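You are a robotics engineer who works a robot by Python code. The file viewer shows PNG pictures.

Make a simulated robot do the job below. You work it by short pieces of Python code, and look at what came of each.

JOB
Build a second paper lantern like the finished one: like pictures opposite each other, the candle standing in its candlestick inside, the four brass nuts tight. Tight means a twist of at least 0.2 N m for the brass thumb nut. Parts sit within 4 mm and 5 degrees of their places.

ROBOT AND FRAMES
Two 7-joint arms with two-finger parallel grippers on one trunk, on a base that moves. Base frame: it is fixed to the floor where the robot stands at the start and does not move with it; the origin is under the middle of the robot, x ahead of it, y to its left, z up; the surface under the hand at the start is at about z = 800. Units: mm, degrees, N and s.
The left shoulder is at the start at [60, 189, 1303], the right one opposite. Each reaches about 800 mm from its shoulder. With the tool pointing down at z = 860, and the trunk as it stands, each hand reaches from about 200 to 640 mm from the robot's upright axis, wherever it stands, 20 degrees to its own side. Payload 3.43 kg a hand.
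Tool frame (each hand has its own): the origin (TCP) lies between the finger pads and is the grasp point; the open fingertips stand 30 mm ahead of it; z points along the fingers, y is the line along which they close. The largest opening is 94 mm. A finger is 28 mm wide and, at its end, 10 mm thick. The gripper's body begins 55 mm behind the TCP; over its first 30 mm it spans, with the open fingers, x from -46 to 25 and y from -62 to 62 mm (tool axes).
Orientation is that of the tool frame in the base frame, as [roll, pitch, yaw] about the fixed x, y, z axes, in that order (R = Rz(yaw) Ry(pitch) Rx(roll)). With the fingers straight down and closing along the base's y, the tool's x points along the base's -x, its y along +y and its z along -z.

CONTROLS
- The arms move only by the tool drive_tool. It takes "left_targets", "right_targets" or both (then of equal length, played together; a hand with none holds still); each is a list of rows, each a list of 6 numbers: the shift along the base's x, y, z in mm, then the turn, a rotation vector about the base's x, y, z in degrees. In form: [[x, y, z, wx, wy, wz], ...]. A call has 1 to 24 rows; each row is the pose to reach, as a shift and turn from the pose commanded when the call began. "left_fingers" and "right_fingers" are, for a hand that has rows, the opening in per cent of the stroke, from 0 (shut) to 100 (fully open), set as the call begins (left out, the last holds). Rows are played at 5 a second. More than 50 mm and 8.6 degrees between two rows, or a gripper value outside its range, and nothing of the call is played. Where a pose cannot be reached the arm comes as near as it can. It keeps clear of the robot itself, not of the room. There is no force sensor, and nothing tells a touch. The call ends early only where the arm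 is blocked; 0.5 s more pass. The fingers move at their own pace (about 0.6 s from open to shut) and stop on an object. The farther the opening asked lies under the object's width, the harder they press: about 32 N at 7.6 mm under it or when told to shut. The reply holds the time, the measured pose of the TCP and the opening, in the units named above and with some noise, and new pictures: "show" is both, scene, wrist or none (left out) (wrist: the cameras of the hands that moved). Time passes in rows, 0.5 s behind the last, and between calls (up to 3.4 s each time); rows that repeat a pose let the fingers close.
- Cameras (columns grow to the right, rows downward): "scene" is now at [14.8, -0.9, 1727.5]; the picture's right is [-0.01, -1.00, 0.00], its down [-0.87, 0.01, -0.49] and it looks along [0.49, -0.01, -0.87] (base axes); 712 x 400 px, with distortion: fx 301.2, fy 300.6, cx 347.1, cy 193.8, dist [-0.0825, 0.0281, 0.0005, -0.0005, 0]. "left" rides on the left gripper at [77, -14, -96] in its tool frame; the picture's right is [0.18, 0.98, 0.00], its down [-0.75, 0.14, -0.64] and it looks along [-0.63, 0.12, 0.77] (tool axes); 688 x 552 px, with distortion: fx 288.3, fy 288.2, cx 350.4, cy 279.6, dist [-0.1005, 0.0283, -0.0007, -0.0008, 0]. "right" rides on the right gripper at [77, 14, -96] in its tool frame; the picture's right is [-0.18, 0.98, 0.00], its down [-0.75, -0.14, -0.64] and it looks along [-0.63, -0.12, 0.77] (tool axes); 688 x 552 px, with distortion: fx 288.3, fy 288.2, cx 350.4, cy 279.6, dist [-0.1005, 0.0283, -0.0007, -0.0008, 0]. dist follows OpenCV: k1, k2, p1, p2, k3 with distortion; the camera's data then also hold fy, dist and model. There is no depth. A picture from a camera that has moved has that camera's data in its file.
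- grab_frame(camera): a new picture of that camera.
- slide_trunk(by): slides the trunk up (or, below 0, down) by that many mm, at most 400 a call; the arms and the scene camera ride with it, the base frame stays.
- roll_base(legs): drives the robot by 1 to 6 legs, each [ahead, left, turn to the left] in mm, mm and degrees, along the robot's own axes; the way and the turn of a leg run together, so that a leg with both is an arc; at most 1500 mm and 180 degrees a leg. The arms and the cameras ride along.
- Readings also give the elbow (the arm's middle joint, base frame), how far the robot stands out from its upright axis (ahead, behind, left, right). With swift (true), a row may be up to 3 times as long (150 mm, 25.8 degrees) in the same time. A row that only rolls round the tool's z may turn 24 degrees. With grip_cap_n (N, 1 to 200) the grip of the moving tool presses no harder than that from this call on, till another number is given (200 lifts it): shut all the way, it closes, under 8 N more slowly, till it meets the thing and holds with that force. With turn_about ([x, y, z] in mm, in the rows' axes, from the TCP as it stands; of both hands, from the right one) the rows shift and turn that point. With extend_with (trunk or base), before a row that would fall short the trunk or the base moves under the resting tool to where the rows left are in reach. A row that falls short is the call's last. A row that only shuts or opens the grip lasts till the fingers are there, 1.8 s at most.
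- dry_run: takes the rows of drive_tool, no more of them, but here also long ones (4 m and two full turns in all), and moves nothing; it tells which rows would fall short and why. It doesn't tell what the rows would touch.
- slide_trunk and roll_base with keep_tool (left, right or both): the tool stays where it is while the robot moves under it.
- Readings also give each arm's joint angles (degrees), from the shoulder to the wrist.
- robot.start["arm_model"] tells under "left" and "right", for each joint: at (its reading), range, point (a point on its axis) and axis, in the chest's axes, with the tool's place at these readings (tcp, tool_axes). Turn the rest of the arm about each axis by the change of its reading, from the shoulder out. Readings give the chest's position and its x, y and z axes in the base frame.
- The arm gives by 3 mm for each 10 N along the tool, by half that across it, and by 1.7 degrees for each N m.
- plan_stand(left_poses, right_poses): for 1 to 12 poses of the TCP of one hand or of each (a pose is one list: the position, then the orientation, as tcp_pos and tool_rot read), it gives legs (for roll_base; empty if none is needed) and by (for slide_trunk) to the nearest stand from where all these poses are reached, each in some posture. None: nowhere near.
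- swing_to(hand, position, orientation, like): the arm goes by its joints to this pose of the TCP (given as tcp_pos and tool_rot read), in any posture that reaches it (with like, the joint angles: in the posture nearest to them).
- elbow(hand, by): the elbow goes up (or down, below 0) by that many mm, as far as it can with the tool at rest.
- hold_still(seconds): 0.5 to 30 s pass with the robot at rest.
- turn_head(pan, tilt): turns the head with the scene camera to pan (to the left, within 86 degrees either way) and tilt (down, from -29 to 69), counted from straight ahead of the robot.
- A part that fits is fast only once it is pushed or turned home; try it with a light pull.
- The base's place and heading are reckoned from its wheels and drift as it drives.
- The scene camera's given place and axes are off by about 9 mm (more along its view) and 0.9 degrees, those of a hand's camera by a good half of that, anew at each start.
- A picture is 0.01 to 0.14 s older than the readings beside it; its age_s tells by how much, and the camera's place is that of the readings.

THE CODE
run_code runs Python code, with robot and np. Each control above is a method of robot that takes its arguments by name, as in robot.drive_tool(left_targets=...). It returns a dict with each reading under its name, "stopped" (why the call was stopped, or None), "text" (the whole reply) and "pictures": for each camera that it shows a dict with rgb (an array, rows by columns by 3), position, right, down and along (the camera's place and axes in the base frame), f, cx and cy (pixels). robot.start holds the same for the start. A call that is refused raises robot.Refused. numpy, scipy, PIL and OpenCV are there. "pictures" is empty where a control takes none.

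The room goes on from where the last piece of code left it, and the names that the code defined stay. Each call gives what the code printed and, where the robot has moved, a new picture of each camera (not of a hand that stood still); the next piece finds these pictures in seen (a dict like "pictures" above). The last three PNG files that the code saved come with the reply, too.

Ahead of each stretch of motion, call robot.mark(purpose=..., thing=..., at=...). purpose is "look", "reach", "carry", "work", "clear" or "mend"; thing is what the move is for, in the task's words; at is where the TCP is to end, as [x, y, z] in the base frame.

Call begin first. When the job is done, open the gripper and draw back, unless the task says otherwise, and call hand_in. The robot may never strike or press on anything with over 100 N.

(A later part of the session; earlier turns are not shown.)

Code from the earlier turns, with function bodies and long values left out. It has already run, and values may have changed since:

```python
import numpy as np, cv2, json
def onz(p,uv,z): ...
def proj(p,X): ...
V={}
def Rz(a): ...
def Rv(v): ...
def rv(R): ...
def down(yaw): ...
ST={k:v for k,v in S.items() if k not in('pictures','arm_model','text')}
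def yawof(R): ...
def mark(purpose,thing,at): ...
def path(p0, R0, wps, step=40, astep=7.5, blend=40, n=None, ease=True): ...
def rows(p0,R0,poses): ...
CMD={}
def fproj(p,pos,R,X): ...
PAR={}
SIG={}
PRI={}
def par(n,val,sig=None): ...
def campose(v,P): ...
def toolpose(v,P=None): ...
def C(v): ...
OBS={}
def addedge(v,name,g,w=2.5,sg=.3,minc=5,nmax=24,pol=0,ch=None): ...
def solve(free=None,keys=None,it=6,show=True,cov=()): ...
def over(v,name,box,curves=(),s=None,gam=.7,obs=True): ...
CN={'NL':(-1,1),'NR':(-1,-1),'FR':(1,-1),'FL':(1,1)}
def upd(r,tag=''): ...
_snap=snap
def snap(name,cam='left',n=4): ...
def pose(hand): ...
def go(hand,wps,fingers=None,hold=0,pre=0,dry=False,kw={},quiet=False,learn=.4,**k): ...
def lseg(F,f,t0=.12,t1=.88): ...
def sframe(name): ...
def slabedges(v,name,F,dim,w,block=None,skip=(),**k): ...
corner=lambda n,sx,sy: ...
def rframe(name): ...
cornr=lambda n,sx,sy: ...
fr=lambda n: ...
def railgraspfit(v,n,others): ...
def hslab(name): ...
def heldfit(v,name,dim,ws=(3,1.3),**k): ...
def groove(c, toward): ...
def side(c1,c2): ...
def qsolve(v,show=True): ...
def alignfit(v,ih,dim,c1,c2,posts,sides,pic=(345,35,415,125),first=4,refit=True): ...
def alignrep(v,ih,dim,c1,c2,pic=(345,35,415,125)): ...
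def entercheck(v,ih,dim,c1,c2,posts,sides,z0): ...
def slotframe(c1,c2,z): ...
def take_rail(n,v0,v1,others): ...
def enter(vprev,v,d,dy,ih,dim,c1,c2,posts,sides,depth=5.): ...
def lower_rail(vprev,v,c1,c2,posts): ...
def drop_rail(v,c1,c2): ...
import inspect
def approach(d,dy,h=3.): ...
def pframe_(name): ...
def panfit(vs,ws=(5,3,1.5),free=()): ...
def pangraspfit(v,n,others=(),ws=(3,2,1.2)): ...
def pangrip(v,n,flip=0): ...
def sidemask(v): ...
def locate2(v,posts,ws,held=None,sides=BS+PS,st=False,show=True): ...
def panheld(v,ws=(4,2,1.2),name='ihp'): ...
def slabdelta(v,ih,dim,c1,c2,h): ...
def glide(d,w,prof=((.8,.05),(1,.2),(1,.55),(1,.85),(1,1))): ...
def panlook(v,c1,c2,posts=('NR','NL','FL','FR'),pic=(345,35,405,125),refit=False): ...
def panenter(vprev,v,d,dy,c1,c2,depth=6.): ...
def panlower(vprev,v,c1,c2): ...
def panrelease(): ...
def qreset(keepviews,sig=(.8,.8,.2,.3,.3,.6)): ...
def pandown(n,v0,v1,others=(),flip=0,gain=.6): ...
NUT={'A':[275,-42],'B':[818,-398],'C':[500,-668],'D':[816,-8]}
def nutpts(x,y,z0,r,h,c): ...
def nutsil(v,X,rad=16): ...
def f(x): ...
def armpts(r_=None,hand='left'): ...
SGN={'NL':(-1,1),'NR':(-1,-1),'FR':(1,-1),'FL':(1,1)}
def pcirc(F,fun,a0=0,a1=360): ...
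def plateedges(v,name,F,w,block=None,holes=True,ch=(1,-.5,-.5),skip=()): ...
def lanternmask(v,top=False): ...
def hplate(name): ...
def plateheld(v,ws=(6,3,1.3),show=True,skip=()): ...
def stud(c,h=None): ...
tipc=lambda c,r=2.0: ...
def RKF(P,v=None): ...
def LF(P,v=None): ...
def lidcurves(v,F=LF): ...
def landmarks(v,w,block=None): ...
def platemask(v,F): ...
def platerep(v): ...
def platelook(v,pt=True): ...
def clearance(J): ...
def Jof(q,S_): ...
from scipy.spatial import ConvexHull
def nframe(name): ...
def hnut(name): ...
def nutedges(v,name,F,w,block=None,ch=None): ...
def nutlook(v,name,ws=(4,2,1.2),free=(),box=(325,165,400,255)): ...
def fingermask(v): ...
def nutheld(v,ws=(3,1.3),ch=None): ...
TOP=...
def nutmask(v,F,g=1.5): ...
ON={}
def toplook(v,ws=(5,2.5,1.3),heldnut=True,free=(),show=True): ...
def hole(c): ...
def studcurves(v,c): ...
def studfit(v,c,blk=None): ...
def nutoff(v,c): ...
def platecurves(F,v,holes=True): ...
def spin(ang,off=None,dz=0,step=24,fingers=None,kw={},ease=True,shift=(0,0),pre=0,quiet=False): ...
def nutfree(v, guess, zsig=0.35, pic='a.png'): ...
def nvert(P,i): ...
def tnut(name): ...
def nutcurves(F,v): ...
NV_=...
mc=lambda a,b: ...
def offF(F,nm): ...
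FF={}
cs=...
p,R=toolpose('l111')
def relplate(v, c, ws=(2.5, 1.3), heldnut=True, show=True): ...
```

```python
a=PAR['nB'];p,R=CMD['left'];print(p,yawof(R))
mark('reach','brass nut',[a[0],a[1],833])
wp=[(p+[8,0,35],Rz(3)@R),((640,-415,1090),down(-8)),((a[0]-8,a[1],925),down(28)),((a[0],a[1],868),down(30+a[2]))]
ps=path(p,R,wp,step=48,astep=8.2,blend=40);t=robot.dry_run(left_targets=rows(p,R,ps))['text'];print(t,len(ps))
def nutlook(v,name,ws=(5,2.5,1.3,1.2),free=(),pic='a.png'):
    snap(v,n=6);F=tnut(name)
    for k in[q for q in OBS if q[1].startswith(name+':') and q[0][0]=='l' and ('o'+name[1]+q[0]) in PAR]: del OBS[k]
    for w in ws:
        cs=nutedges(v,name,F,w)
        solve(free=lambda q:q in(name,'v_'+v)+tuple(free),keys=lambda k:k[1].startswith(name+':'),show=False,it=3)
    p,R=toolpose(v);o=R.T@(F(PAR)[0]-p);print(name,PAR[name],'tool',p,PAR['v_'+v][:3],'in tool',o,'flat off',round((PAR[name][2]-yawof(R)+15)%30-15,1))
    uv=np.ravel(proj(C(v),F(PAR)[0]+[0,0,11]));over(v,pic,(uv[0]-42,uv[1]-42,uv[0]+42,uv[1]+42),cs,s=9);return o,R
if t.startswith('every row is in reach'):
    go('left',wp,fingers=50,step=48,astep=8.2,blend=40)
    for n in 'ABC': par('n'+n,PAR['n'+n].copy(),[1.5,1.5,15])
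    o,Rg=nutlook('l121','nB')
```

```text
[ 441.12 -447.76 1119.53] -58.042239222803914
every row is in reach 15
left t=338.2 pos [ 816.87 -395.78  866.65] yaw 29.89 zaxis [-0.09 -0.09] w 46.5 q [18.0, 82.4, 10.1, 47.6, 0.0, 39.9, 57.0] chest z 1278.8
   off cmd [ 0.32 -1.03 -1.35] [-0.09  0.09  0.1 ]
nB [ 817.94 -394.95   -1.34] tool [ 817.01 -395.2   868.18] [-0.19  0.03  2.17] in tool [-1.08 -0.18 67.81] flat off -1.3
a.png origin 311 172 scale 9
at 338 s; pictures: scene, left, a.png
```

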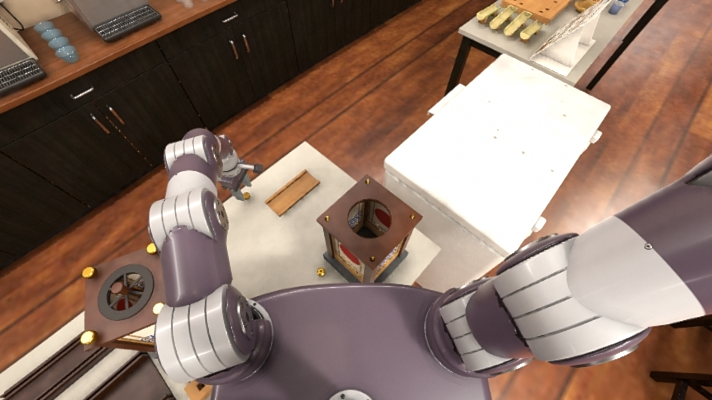

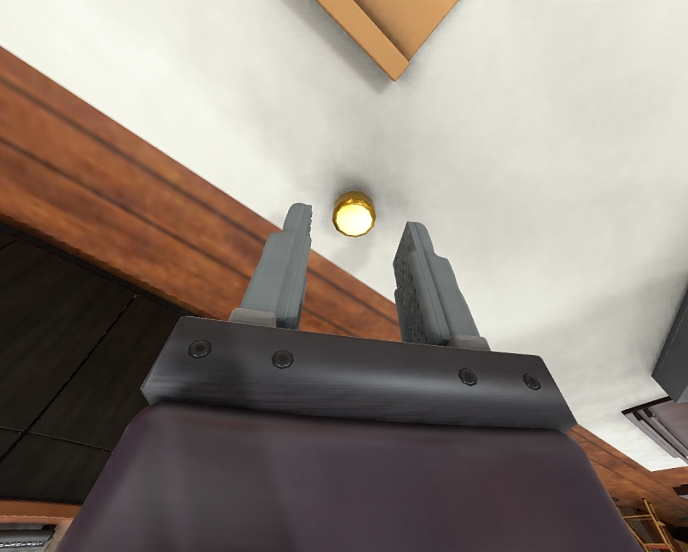

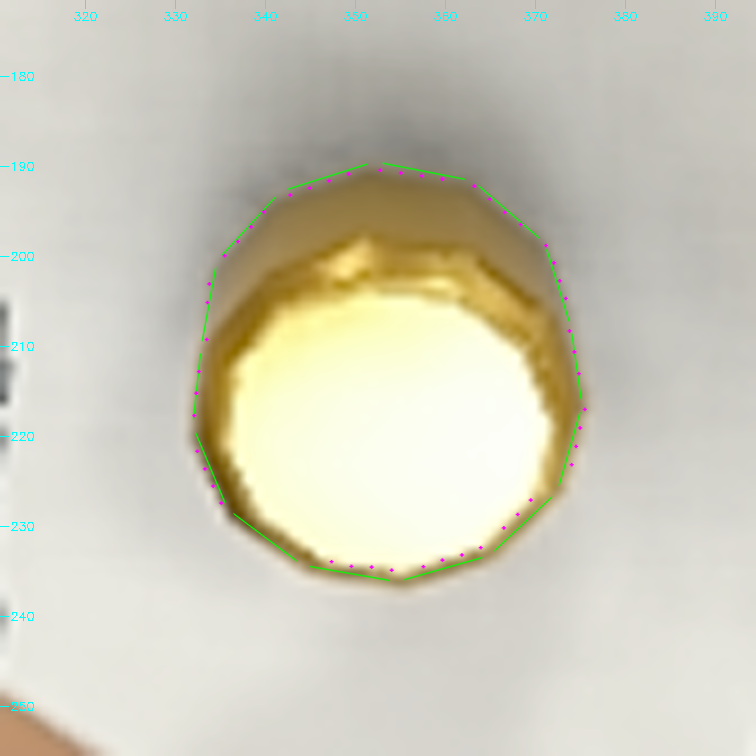

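```python
def nutedges(v,name,F,w,block=None,ch=None,table=True):
    for key in[q for q in OBS if q[0]==v and q[1].startswith(name+':')]: del OBS[key]
    keep=V[v]['mask']
    if block is not None: V[v]['mask']=keep|block
    cs=nutcurves(F,v)
    for k,g in cs.items():
        if table: addedge(v,name+':'+k,g,w=w,minc=3,nmax=6,ch=(0,0,1),pol=1 if k=='col' else -1)
        else: addedge(v,name+':'+k,g,w=w,minc=3,nmax=6,ch=ch)
    V[v]['mask']=keep;return list(cs.values())
FF['B','l121']=tnut('nB')
for n in 'ABC': SIG['n'+n][:]=[3,3,20]
for it,w in enumerate((2,1.3,1.2)):
    cs={k:nutedges(k[1],'n'+k[0],F,w,table=k[0]!='M') for k,F in FF.items()}
    solve(free=lambda q:q in('nA','nB','nC','nD','nM','nd','nc','tz','v_l109b','v_l110','v_l111','v_l121') or (q[0]=='o' and q[2]=='l'),keys=lambda k:k[1][:3] in('nA:','nB:','nC:','nD:','nM:'),show=False,it=3,cov=['nA','nB','nC','nD','nM','nd','nc','tz','v_l109b','v_l110','v_l111','v_l121'] if it==2 else [])
over('l121','a.png',(320,180,390,250),cs['B','l121'],s=12);over('l111','c.png',(320,200,395,275),cs['D','l111'],s=12)
for n,v in(('nD','l111'),('nB','l121')):
    p,R=toolpose(v);print('nut in tool',v,R.T@(tnut(n)(PAR)[0]-p))
```

```text
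nA [273.67 -40.19  -8.67] +- [0.45 0.56 1.1 ]
nB [ 818.36 -394.51    0.75] +- [0.44 0.36 0.63]
nC [ 503.12 -667.54  -61.26] +- [0.5  0.44 1.1 ]
nD [816.13  -6.74  -7.95] +- [0.32 0.3  0.57]
nM [ 538.04  -64.58 1077.48   11.15] +- [0.64 1.01 0.57 1.3 ]
nd [12.92 13.58  2.31] +- [0.02 0.11 0.09]
nc [8.68 4.92] +- [0.18 0.15]
tz [799.44] +- [0.35]
v_l109b [-1.06 -0.55 -0.31 -0.01  0.02 -0.  ] +- [0.33 0.31 0.36 0.06 0.06 0.06]
v_l110 [-0.07 -0.21  1.27 -0.    0.01  0.  ] +- [0.32 0.3  0.3  0.06 0.06 0.06]
v_l111 [ 1.23 -0.    1.93  0.   -0.01  0.  ] +- [0.32 0.3  0.3  0.06 0.06 0.06]
v_l121 [-0.05  0.12  1.11 -0.   -0.    0.  ] +- [0.41 0.36 0.31 0.06 0.06 0.06]
a.png origin 320 180 scale 12
c.png origin 320 200 scale 12
nut in tool l111 [ 1.96 -0.1  34.82]
nut in tool l121 [-1.51 -0.03 67.68]
at 338 s; pictures: a.png, c.png
```

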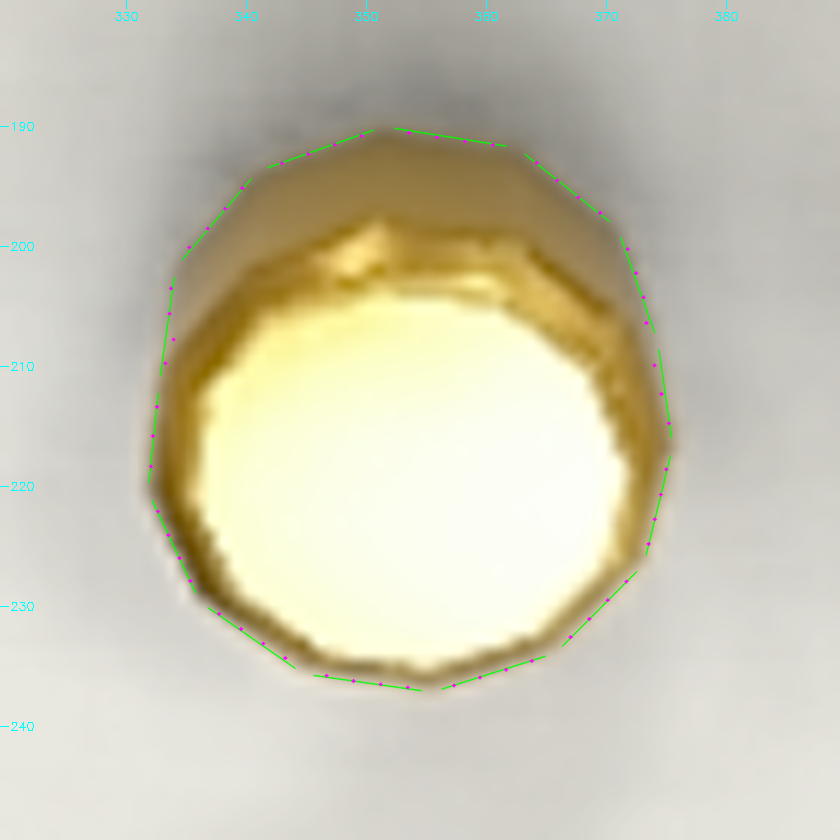

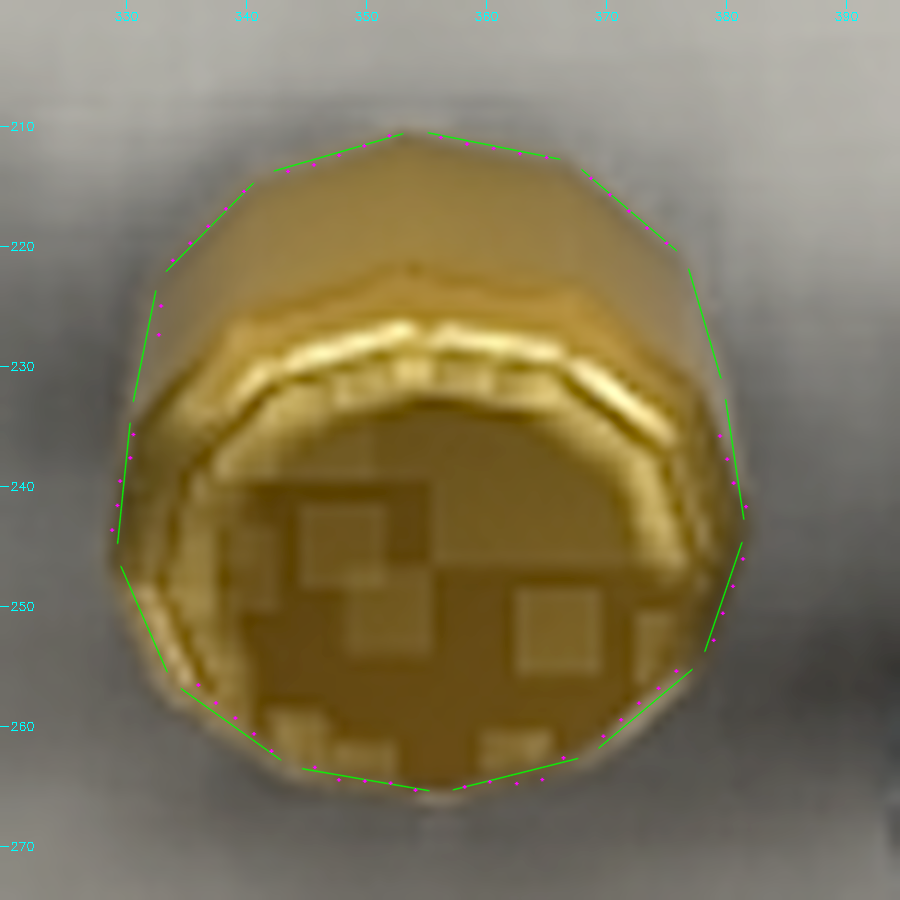

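```python
for k in [q for q in OBS if q[1][:3] in('nA:','nB:','nC:','nD:','nM:','ihn')]: del OBS[k]
par('nd',[12.8,13.4,2.25],[.2,.25,.01]);par('nc',[8.8,4.9],[.01,.01]);par('tz',[799.8],[.01]);PAR['tpd'][4]=PRI['tpd'][4]=12.
def nutintool(v,name,pic='a.png',F=None,zsig=None):
    # depth from the readings and the table's height; size free
    for k in[q for q in OBS if q[1].startswith(name+':')]: del OBS[k]
    F=F or tnut(name);PAR['v_'+v][:]=0;par(name,PAR[name].copy(),[5,5,15]);PAR['nd'][:]=PRI['nd']
    for w,tb in((5,True),(2.5,True),(1.3,True),(1.0,False)):
        cs=nutedges(v,name,F,w,table=tb)
        solve(free=lambda q:q==name or (q=='nd' and w<2),keys=lambda k:k[0]==v and k[1].startswith(name+':'),show=False,it=3)
    p,R=toolpose(v);o=R.T@(F(PAR)[0]-p);print(v,name,PAR[name],'nd',PAR['nd'],'tool',p,'read z',pose('left')[0][2].round(2),'in tool',o,'flat off',round((PAR[name][2]-yawof(R)+15)%30-15,1))
    uv=np.ravel(proj(C(v),F(PAR)[0]+[0,0,11]));over(v,pic,(uv[0]-40,uv[1]-40,uv[0]+40,uv[1]+40),cs,s=9);PAR['nd'][:]=PRI['nd'];return o,R
for v,n in(('l109b','nD'),('l110','nD'),('l111','nD'),('l121','nB')): o,Rg=nutintool(v,n)
glide(Rg@[o[0]*.6,o[1]*.6,o[2]-34],np.zeros(3),((.7,.35),(1,.7),(1,.92),(1,1)))
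snap('l122',n=8);o,Rg=nutintool('l122','nB')
```

```text
l109b nD [817.18  -6.16  -6.03] nd [13.02 13.33  2.25] tool [817.87  -6.99 894.41] read z 866.65 in tool [-0.78 -0.27 94.61] flat off -13.7
a.png origin 313 154 scale 9
l110 nD [817.13  -6.48  -7.57] nd [12.75 13.19  2.25] tool [816.27  -6.15 845.68] read z 866.65 in tool [ 0.88  0.21 45.89] flat off -1.8
a.png origin 315 190 scale 9
l111 nD [816.17  -6.5   -7.82] nd [12.75 13.22  2.25] tool [812.81  -6.68 832.32] read z 866.65 in tool [ 3.21 -0.48 32.53] flat off -1.9
a.png origin 315 199 scale 9
l121 nB [ 817.86 -395.11    0.64] nd [12.8  13.38  2.25] tool [ 817.19 -395.23  866.01] read z 866.65 in tool [-0.79 -0.17 66.21] flat off 0.7
a.png origin 314 174 scale 9
l122 nB [ 818.   -395.05    0.55] nd [12.81 13.12  2.25] tool [ 817.02 -394.95  834.49] read z 834.76 in tool [-0.82 -0.61 34.69] flat off 0.7
a.png origin 313 204 scale 9
at 339 s; pictures: scene, left, a.png
```

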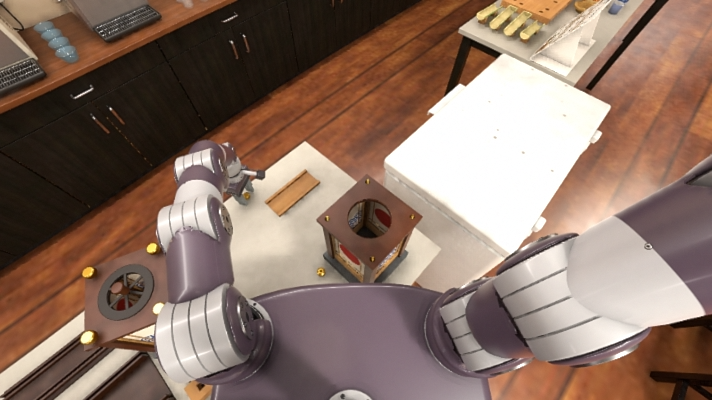

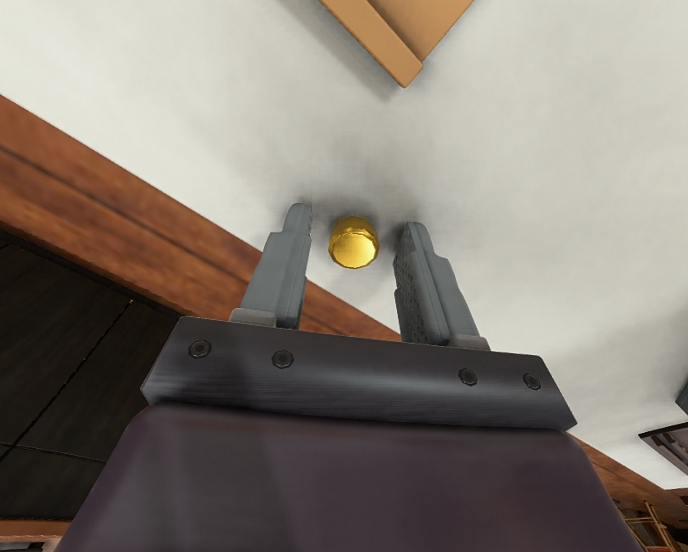

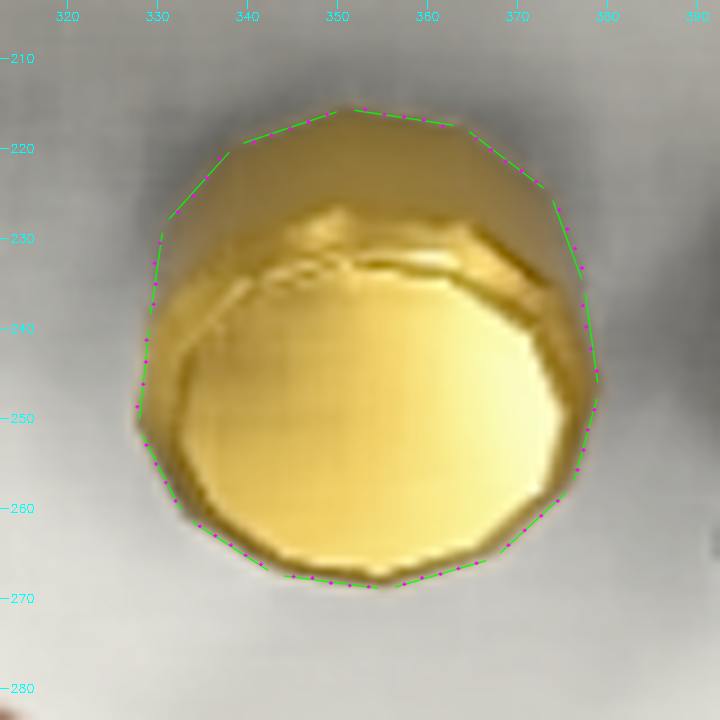

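```python
par('nd',[12.8,13.15,2.25],[.2,.25,.01])
def nutheld(v,ws=(3,1.3),table=False):
    for w in ws:
        cs=nutedges(v,'ihn',hnut('ihn'),w,block=fingermask(v),table=table)
        solve(free=lambda q:q=='ihn',keys=lambda k:k[0]==v and k[1].startswith('ihn:'),show=False)
    print('ihn',PAR['ihn']);return cs
def nutgrip(o,v):
    go('left',[],fingers=0,hold=1,kw=dict(grip_cap_n=20),learn=0,quiet=True);print('width',ST['left_width'])
    snap(v,n=6);par('ihn',[o[0],.2,o[2],0,0,0],[.7,.7,.02,3,.02,.02]);cs=nutheld(v,ws=(3,1.3),table=True)
    over(v,'b.png',(315,195,400,280),cs,s=9);par('ihn',PAR['ihn'].copy(),[.3,.3,.1,1,.02,.02])
nutgrip(o,'l123')
tg=hole('FL');p,R=CMD['left']
mark('carry','brass nut',[tg[0],tg[1],1123])
Rs=down(90);T_=np.r_[tg[:2],1089+28]-Rs@PAR['ihn'][:3]
wp=[(p+[-3,0,70],R),((640,-420,1110),down(58)),(T_+[25,4,16],down(86)),(T_,Rs)]
ps=path(p,R,wp,step=48,astep=8.2,blend=45);t=robot.dry_run(left_targets=rows(p,R,ps))['text'];print(t,len(ps))
if t.startswith('every row is in reach'):
    go('left',wp,step=48,astep=8.2,blend=45)
    snap('l124',n=6);cs=toplook('l124')
    for c in CN: par('s'+c,hole(c)[:2],[.7,.7])
    c2_=studfit('l124','FL',nutmask('l124',hnut('ihn'),.3))
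    solve(free=lambda q:q=='sFL',keys=lambda k:k[1][:3]=='sFL' and k[0]=='l124',cov=['sFL'],show=False);print(hole('FL'))
    e=nutoff('l124','FL')
    over('l124','a.png',(325,185,395,275),c2_+nutheld('l124')+[platecurves(TOP,'l124')['hFL']],s=11)
```

```text
width 24.7
ihn [-1.06  0.19 34.69  0.47 -0.   -0.  ]
b.png origin 315 195 scale 9
every row is in reach 14
left t=345.0 pos [ 441.68 -446.81 1153.39] yaw 90.12 zaxis [0.   0.19] w 24.7 q [-28.2, 3.7, 24.6, 117.0, 0.1, 34.7, 163.3] chest z 1280.4
   off cmd [0.68 2.81 1.69] [ 0.19 -0.    0.12]
l124 88 mad 0.10 [ 0.86 -1.18 -0.49 -0.01 -0.02  0.04] []
sFL [ 440.23 -448.67] +- [0.17 0.69]
[ 440.8  -448.56 1078.93]
nut off stud [1.54 2.31] above plate 39.49 tilt [-0.07 -0.17]
ihn [-0.65  0.08 34.7   0.94 -0.   -0.  ]
a.png origin 325 185 scale 11
at 345 s; pictures: scene, left, b.png, a.png
```

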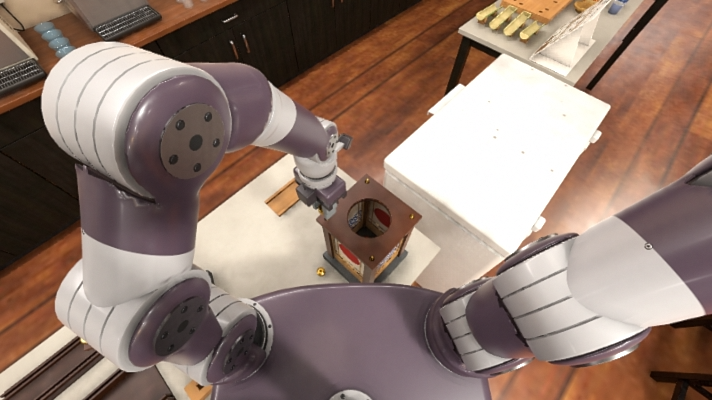

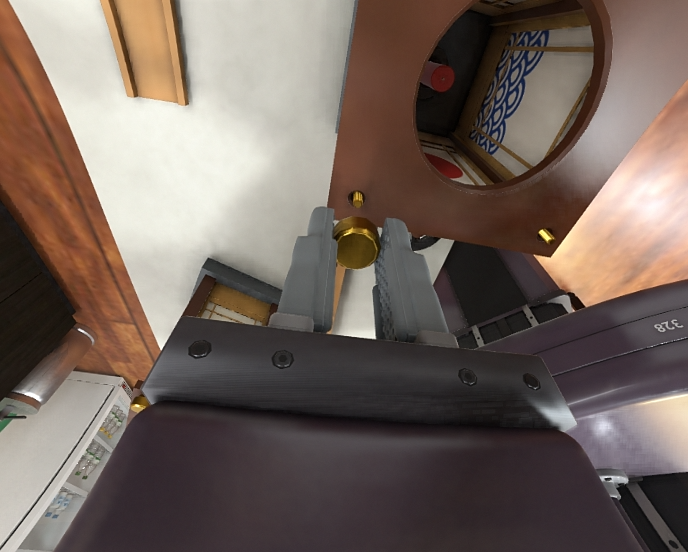

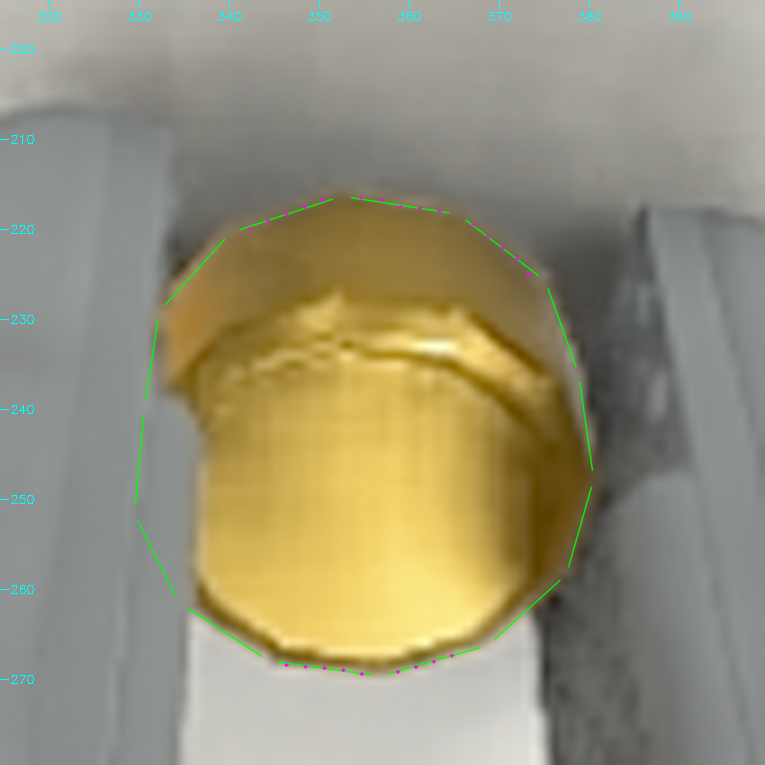

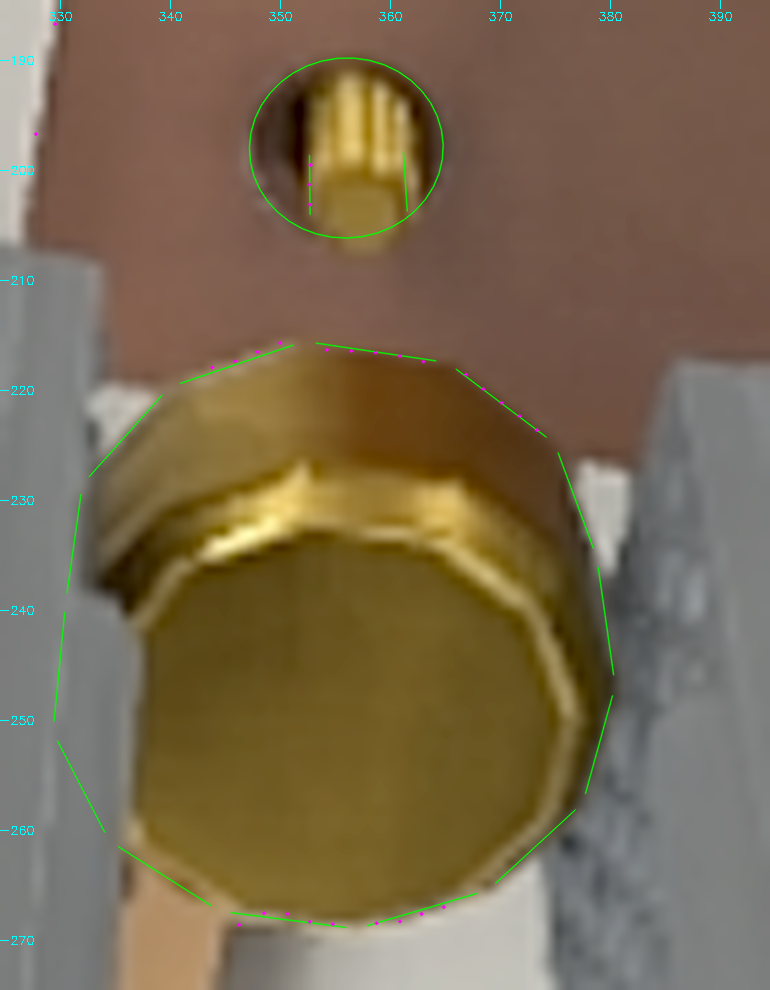

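```python
keepih=PAR['ihn'].copy()
toplook('l120',heldnut=False)
for v,uv in(('l120',(351.9,236.3)),('l124',(357.3,203.9))): print(v,[onz(C(v),uv,z).round(2) for z in(1088,1089,1090)])
print(hole('FL'))
over('l120','a.png',(0,0,420,330),list(platecurves(TOP,'l120').values()),s=3)
```

```text
l120 78 mad 0.08 [ 1.56  0.15  0.22 -0.01  0.01  0.04] []
l120 [array([ 440.5 , -449.73, 1088.  ]), array([ 440.07, -449.27, 1089.  ]), array([ 439.64, -448.81, 1090.  ])]
l124 [array([ 440.16, -448.99, 1088.  ]), array([ 440.27, -449.47, 1089.  ]), array([ 440.38, -449.94, 1090.  ])]
[ 440.8  -448.56 1078.93]
a.png origin 0 0 scale 3
at 345 s; pictures: a.png
```

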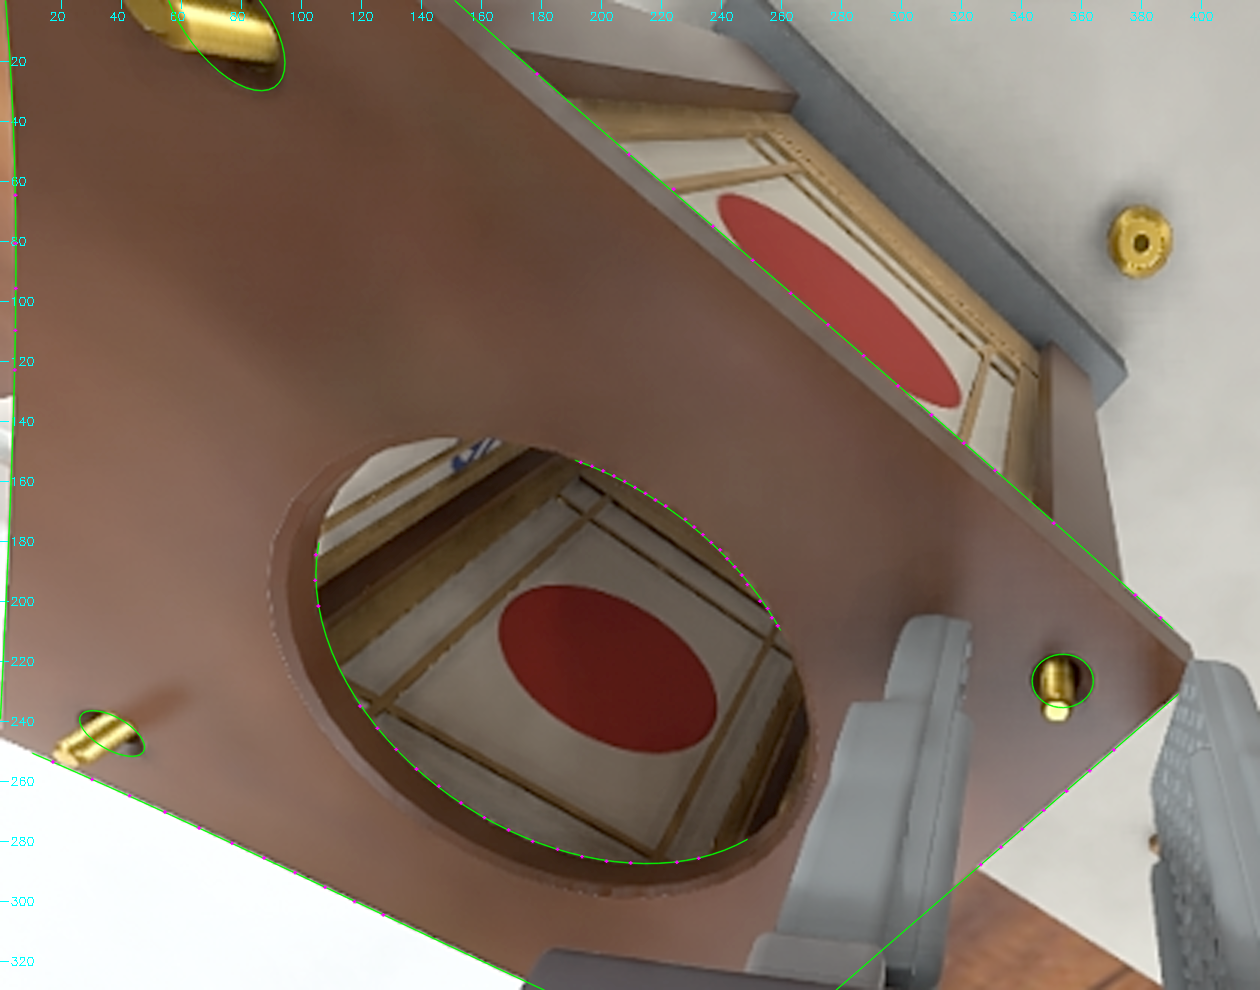

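```python
PAR['sFL'][:]=[440.2,-449.4];PAR['ihn'][:3]=[-.85,.15,34.7]
e=nutoff('l124','FL')
glide(np.array([-.65*e[0],-.65*e[1],-e[2]+9.85+3.5]),np.zeros(3),((.8,.2),(1,.55),(1,.85),(1,1)))
snap('l125',n=6);cs=toplook('l125');e=nutoff('l125','FL')
```

```text
nut off stud [1.61 2.83] above plate 39.48 tilt [-0.07 -0.17]
l125 74 mad 0.10 [ 0.47 -1.28  0.01 -0.01  0.    0.03] []
nut off stud [ 0.96 -0.28] above plate 12.44 tilt [-0.08 -0.15]
at 346 s; pictures: scene, left
```

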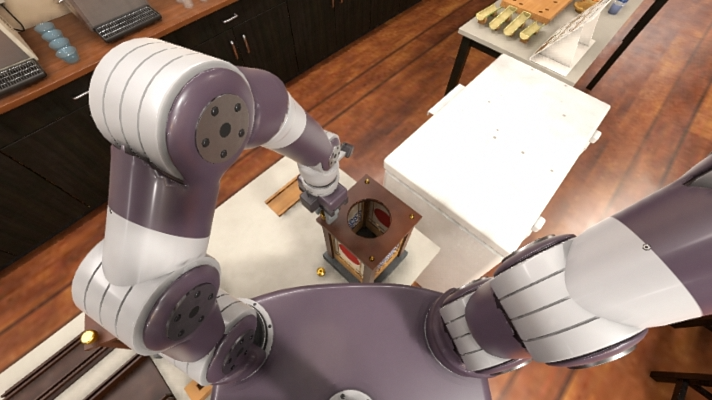

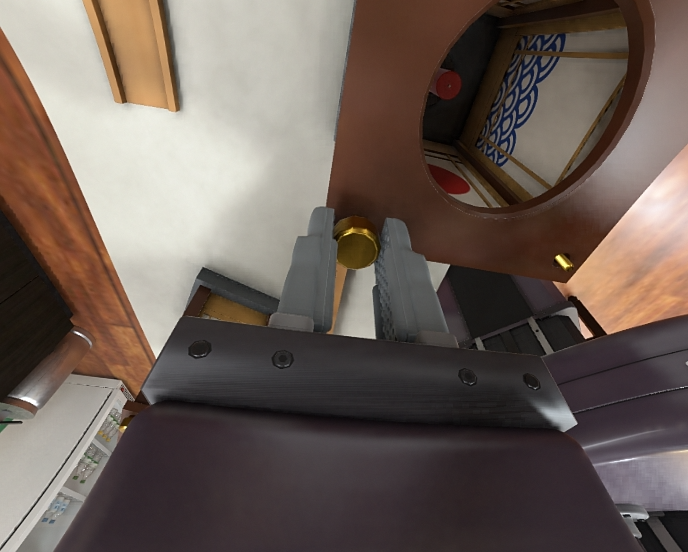

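```python
mark('work','brass nut',[*PAR['sFL'],1114])
h0=e[2]
glide(np.array([-.7,.1,-6.0]),np.zeros(3),((1,.1),(1,.4),(1,.7),(1,1)))
snap('l126',n=6);cs=toplook('l126');e=nutoff('l126','FL');print('short',e[2]-(h0-6.0),ST['left_width'],pose('left')[0]-CMD['left'][0])
```

```text
l126 80 mad 0.14 [ 1.09 -0.38  0.16 -0.03  0.   -0.01] []
nut off stud [-0.55 -0.2 ] above plate 5.98 tilt [-0.03 -0.2 ]
short -0.45645740344662045 24.7 [-0.03  0.51 -0.11]
at 348 s; pictures: scene, left
```

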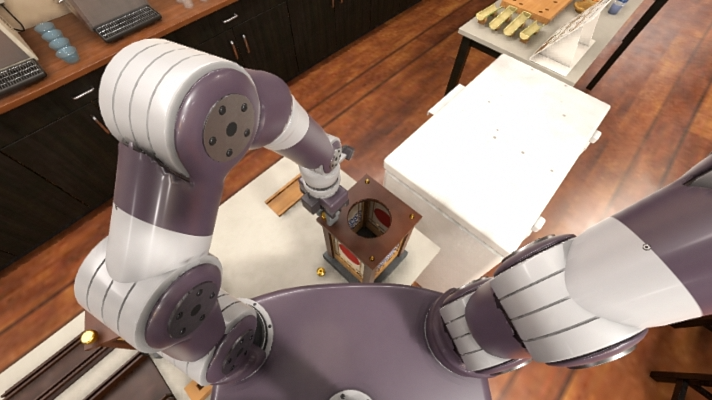

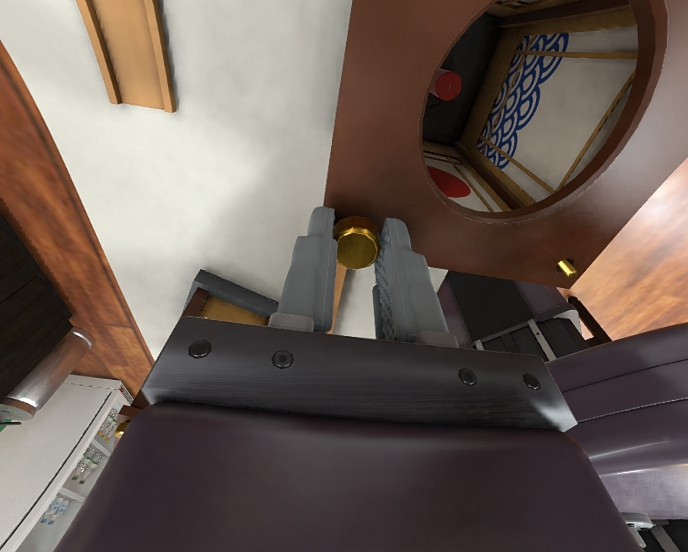

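```python
h0=e[2]
glide(np.array([.1,0,-4.0]),np.zeros(3),((1,.4),(1,.75),(1,1)))
snap('l127',n=6);cs=toplook('l127');e=nutoff('l127','FL');print('short',e[2]-(h0-4.0),ST['left_width'],pose('left')[0]-CMD['left'][0])
```

```text
l127 79 mad 0.11 [ 0.51 -0.14 -0.16  0.03  0.03  0.  ] []
nut off stud [-0.2  -0.02] above plate 4.27 tilt [-0.13 -0.12]
short 2.2826278156053377 24.7 [-0.4   0.88  2.41]
at 348 s; pictures: scene
```

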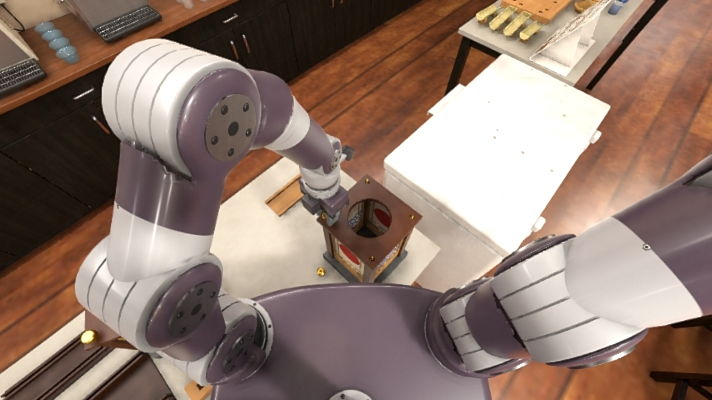

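```python
def yawlag(n=1):
    p,R=pose('left');return rv(R@CMD['left'][1].T)[2]
spin(-180,step=22)
snap('l128',n=6);cs=toplook('l128');cs2=nutheld('l128');e=nutoff('l128','FL');print(toolpose('l128')[0],PAR['v_l128'])
over('l128','a.png',(315,195,400,280),cs2,s=9)
```

```text
t 350.8 stopped None q7 -15.5 w 24.7 off cmd [-1.3   0.75  1.04] [ 0.02 -0.16 -0.21]
l128 63 mad 0.14 [ 2.38  1.28  0.6  -0.01 -0.03  0.05] []
ihn [-0.4   0.23 34.73  0.91 -0.   -0.  ]
nut off stud [-0.28  0.28] above plate 3.69 tilt [-0.12 -0.02]
[ 439.62 -448.74 1117.38] [ 2.38  1.28  0.6  -0.01 -0.03  0.05]
a.png origin 315 195 scale 9
at 351 s; pictures: scene, left, a.png
```

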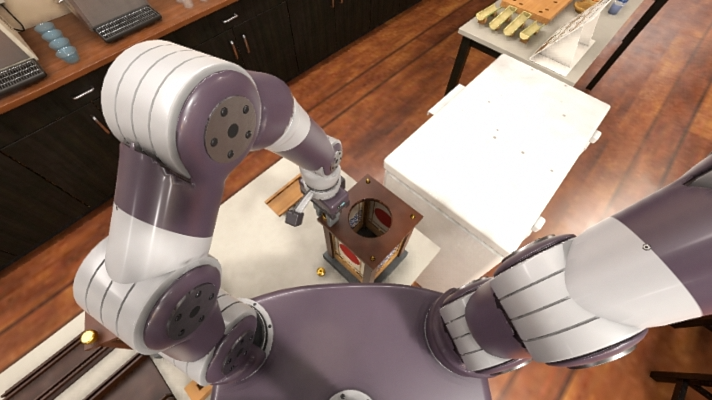

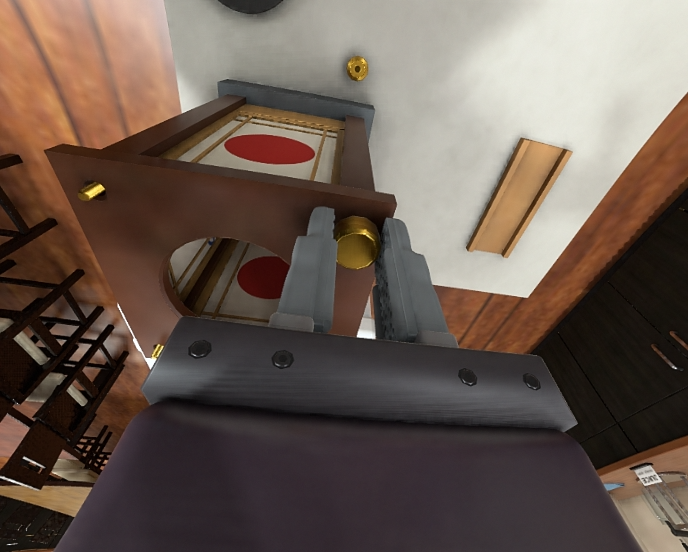

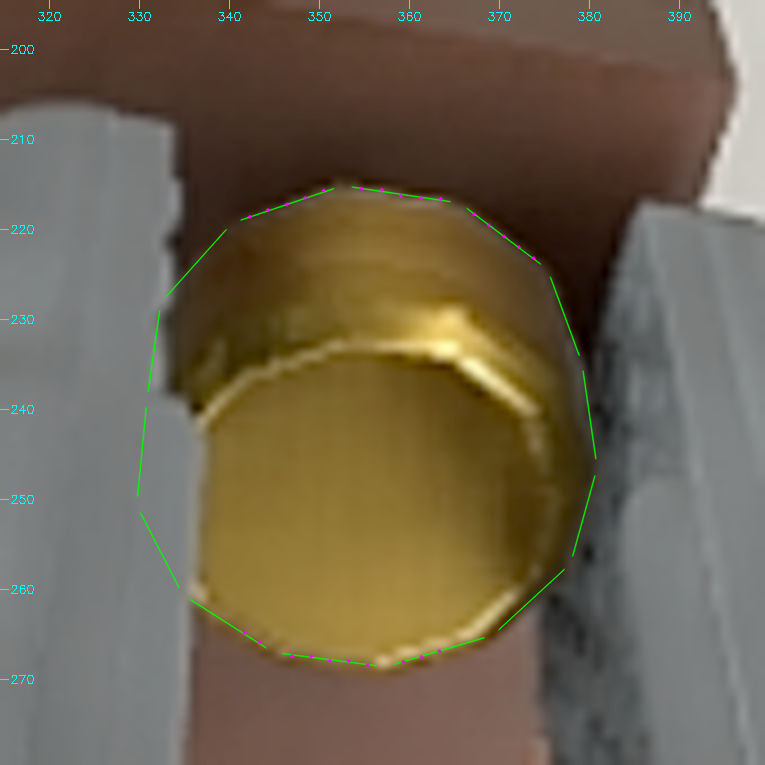

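```python
spin(-148,step=22,dz=-.8)
snap('l129',n=6);cs=toplook('l129');cs2=nutheld('l129');e=nutoff('l129','FL');print(toolpose('l129')[0],PAR['v_l129'])
over('l129','a.png',(315,195,400,280),cs2,s=9)
```

```text
t 352.8 stopped None q7 -164.4 w 24.7 off cmd [0.12 1.95 1.78] [ 0.13 -0.14 -0.39]
l129 75 mad 0.13 [ 1.07 -1.7   0.45  0.    0.    0.07] []
ihn [-0.6   0.25 34.62  0.04 -0.   -0.  ]
nut off stud [-0.16  0.1 ] above plate 3.3 tilt [-0.19 -0.13]
[ 440.45 -449.76 1116.89] [ 1.07 -1.7   0.45  0.    0.    0.07]
a.png origin 315 195 scale 9
at 353 s; pictures: scene, left, a.png
```

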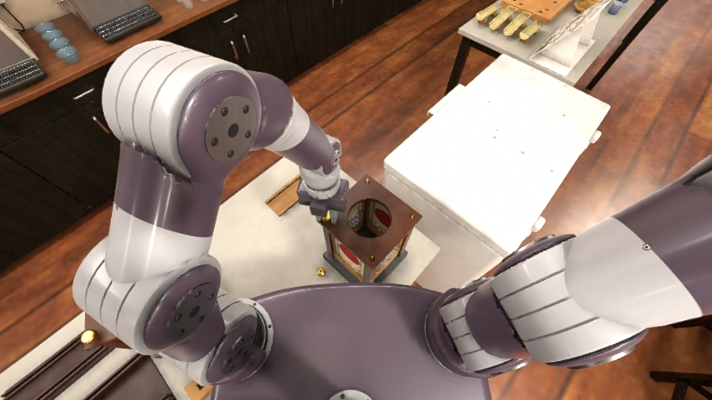

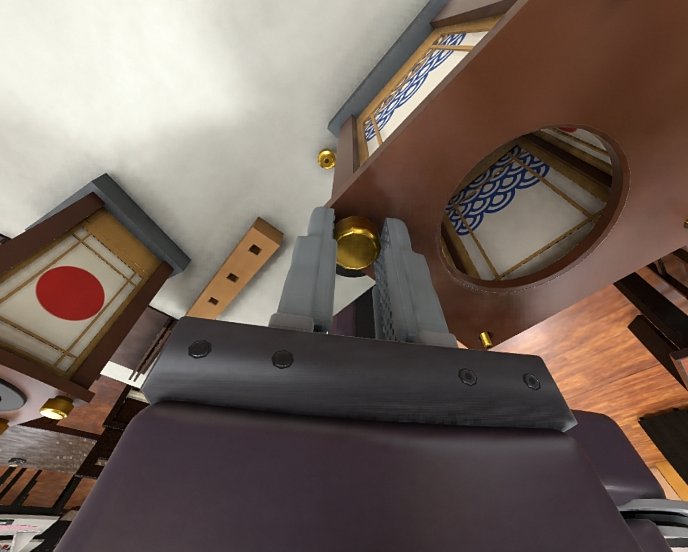

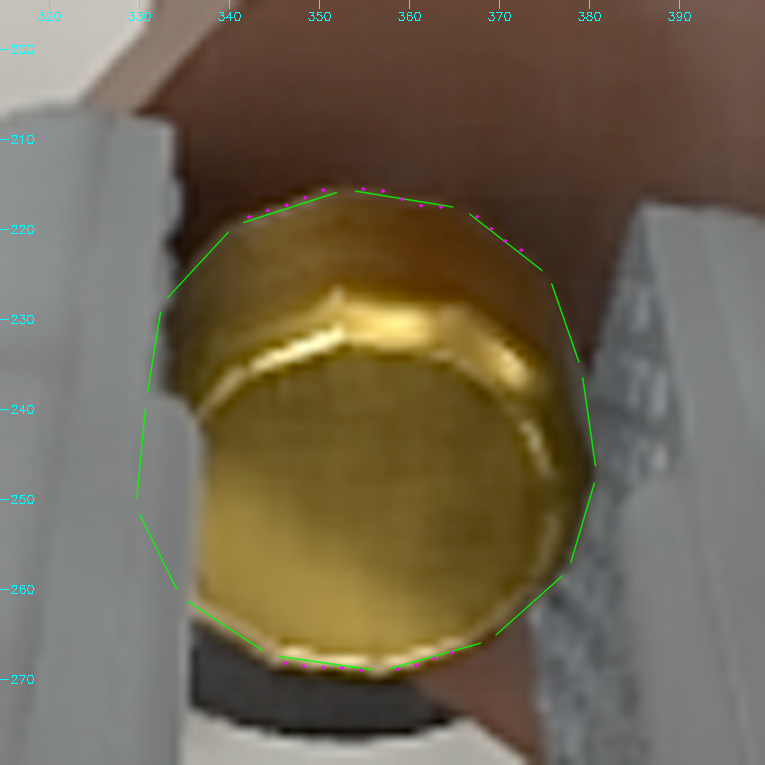

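```python
def lagread(n=6):
    # yaw of the tool against its command, from fresh pictures' camera data (no motion)
    ys=[]
    for i in range(n):
        g_=robot.grab_frame(camera='left');q=g_['pictures']['left'] if 'pictures' in g_ else g_
        ys.append(np.degrees(np.arctan2(q['right'][1],q['right'][0])))
    return np.mean(ys),np.std(ys)
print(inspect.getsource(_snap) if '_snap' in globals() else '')
def yawoff(v):
    keep=PAR['v_'+v].copy();PAR['v_'+v][:]=0;R=toolpose(v)[1];PAR['v_'+v][:]=keep
    return rv(R@CMD['left'][1].T)[2],rv(toolpose(v)[1]@CMD['left'][1].T)[2]
print('lag',yawoff('l129'))
spin(328,fingers=50,pre=1,dz=1.5)
def nutbetween(v,c,guess,pic='a.png'):
    snap(v,n=6);PAR['ihn'][:3]=guess;toplook(v,show=False);name='fn'
    for k in[q for q in OBS if q[1][:3]=='fn:']: del OBS[k]
    p,R=toolpose(v);par(name,[*PAR['s'+c],PAR['top'][2]+HN[c],yawof(R)],[1.5,1.5,.3,15]);F=nframe(name)
    for w in(4,2.5,1.5,1.2):
        c2=nutedges(v,name,F,w,table=False);solve(free=lambda q:q==name,keys=lambda k:k[0]==v and k[1][:3]=='fn:',show=False,it=3)
    o=R.T@(PAR[name][:3]-p);print(v,'nut',PAR[name],'in tool',o,'flat off',round((PAR[name][3]-yawof(R)+15)%30-15,1))
    if pic: over(v,pic,(315,195,400,280),c2,s=8)
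    return o,R
HN={'FL':3.3}
o,Rg=nutbetween('l130','FL',[0,0,34.4])
```

```text
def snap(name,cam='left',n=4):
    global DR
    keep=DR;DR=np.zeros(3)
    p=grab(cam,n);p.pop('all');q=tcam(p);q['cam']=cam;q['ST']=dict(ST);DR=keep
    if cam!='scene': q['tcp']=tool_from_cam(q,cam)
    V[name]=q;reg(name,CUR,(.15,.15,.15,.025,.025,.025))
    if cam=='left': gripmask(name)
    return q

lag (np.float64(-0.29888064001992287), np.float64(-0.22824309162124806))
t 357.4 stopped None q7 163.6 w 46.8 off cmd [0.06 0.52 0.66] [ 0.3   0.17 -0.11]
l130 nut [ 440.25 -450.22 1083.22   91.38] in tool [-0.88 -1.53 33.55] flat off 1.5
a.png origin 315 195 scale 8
at 357 s; pictures: scene, left, a.png
```

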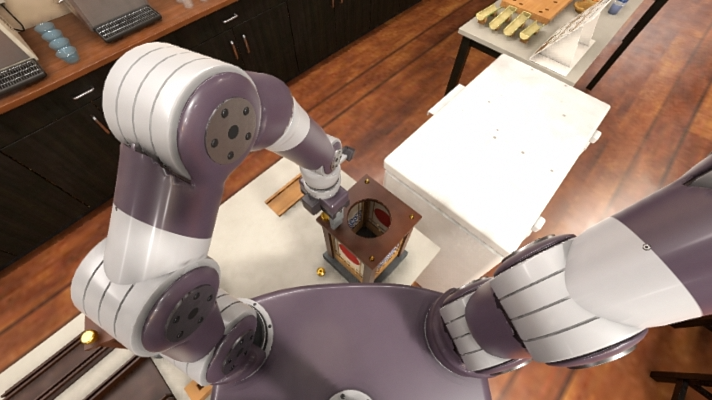

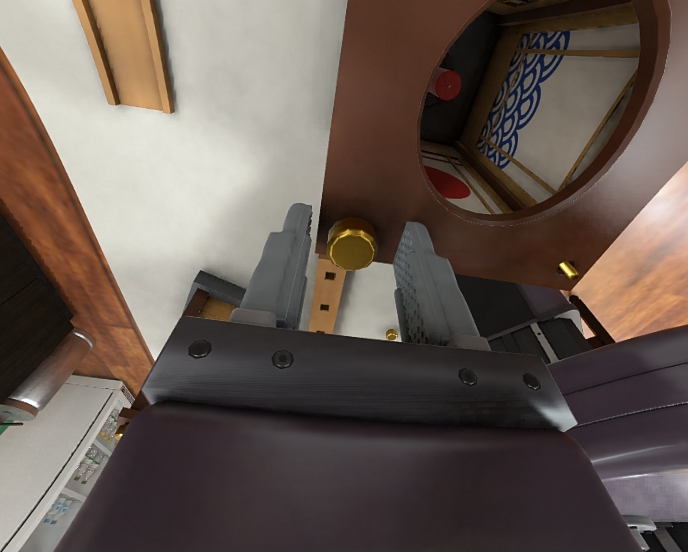

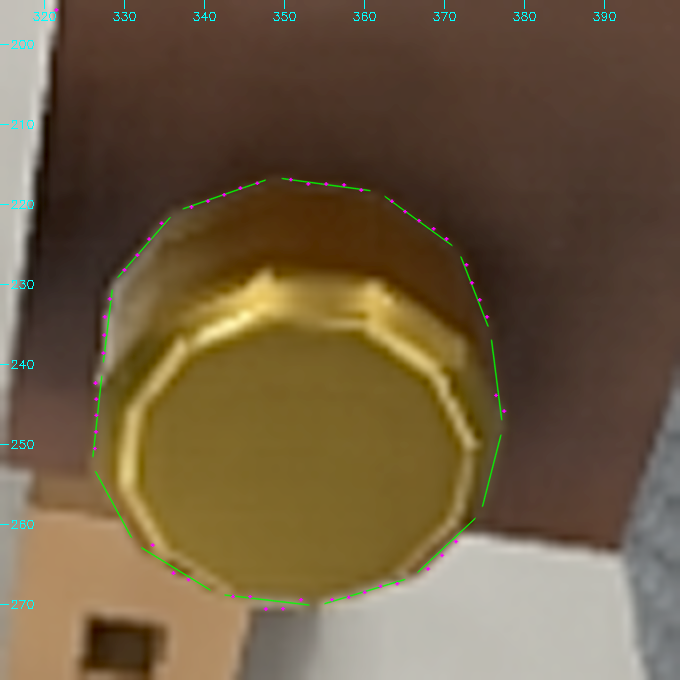

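```python
def stroke(ang=-328,dz=-1.0,d0=(0,0,0),cap=16,step=23.9):
    p,R=CMD['left'];p1=p+np.array(d0,float);n=int(np.ceil(abs(ang)/step+1-1e-6));w=np.ones(n);w[0]=.55;w[-1]=.45;f=np.cumsum(w)/w.sum();ax=-R[:,2]
    ps=([(p1,R)] if np.linalg.norm(d0)>0 else [])+[(p1,R)]+[(p1+[0,0,dz*t],Rv(ax*ang*t)@R) for t in f]
    r_=robot.drive_tool(left_targets=rows(p,R,ps),left_fingers=0.,grip_cap_n=cap);upd(r_,'stroke');CMD['left']=ps[-1]
    pp,RR=pose('left');print('t',ST['time_s'],'stopped',r_['stopped'],'q7',ST['left_joint angles'][6],'w',ST['left_width'],'off cmd',pp-ps[-1][0],rv(RR@ps[-1][1].T))
def after(v,c,z,pic='a.png'):
    snap(v,n=6);par('ihn',[0,.2,z,0,0,0],[1,.4,.05,15,.02,.02]);toplook(v,show=False);cs2=nutheld(v,ws=(4,2,1.3));e=nutoff(v,c);print('lag',np.round(yawoff(v),2),'tool',toolpose(v)[0],PAR['v_'+v][:3])
    if pic: over(v,pic,(315,195,400,280),cs2,s=8)
    return e
zg=toolpose('l130')[0][2]-PAR['top'][2]-HN['FL'];print(zg)
stroke(d0=Rg@[-.9,-1.0,0])
e=after('l131','FL',zg)
```

```text
34.50887119004888
t 361.2 stopped None q7 -164.9 w 25.1 off cmd [ 0.48  0.99 -0.1 ] [ 0.14  0.12 -0.12]
ihn [ 0.13  0.23 34.48  1.79 -0.   -0.  ]
nut off stud [0.63 0.15] above plate 2.12 tilt [ 0.08 -0.15]
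lag [-0.06 -0.07] tool [ 441.   -449.11 1115.56] [ 0.24 -0.19  0.54]
a.png origin 315 195 scale 8
at 361 s; pictures: scene, left, a.png
```

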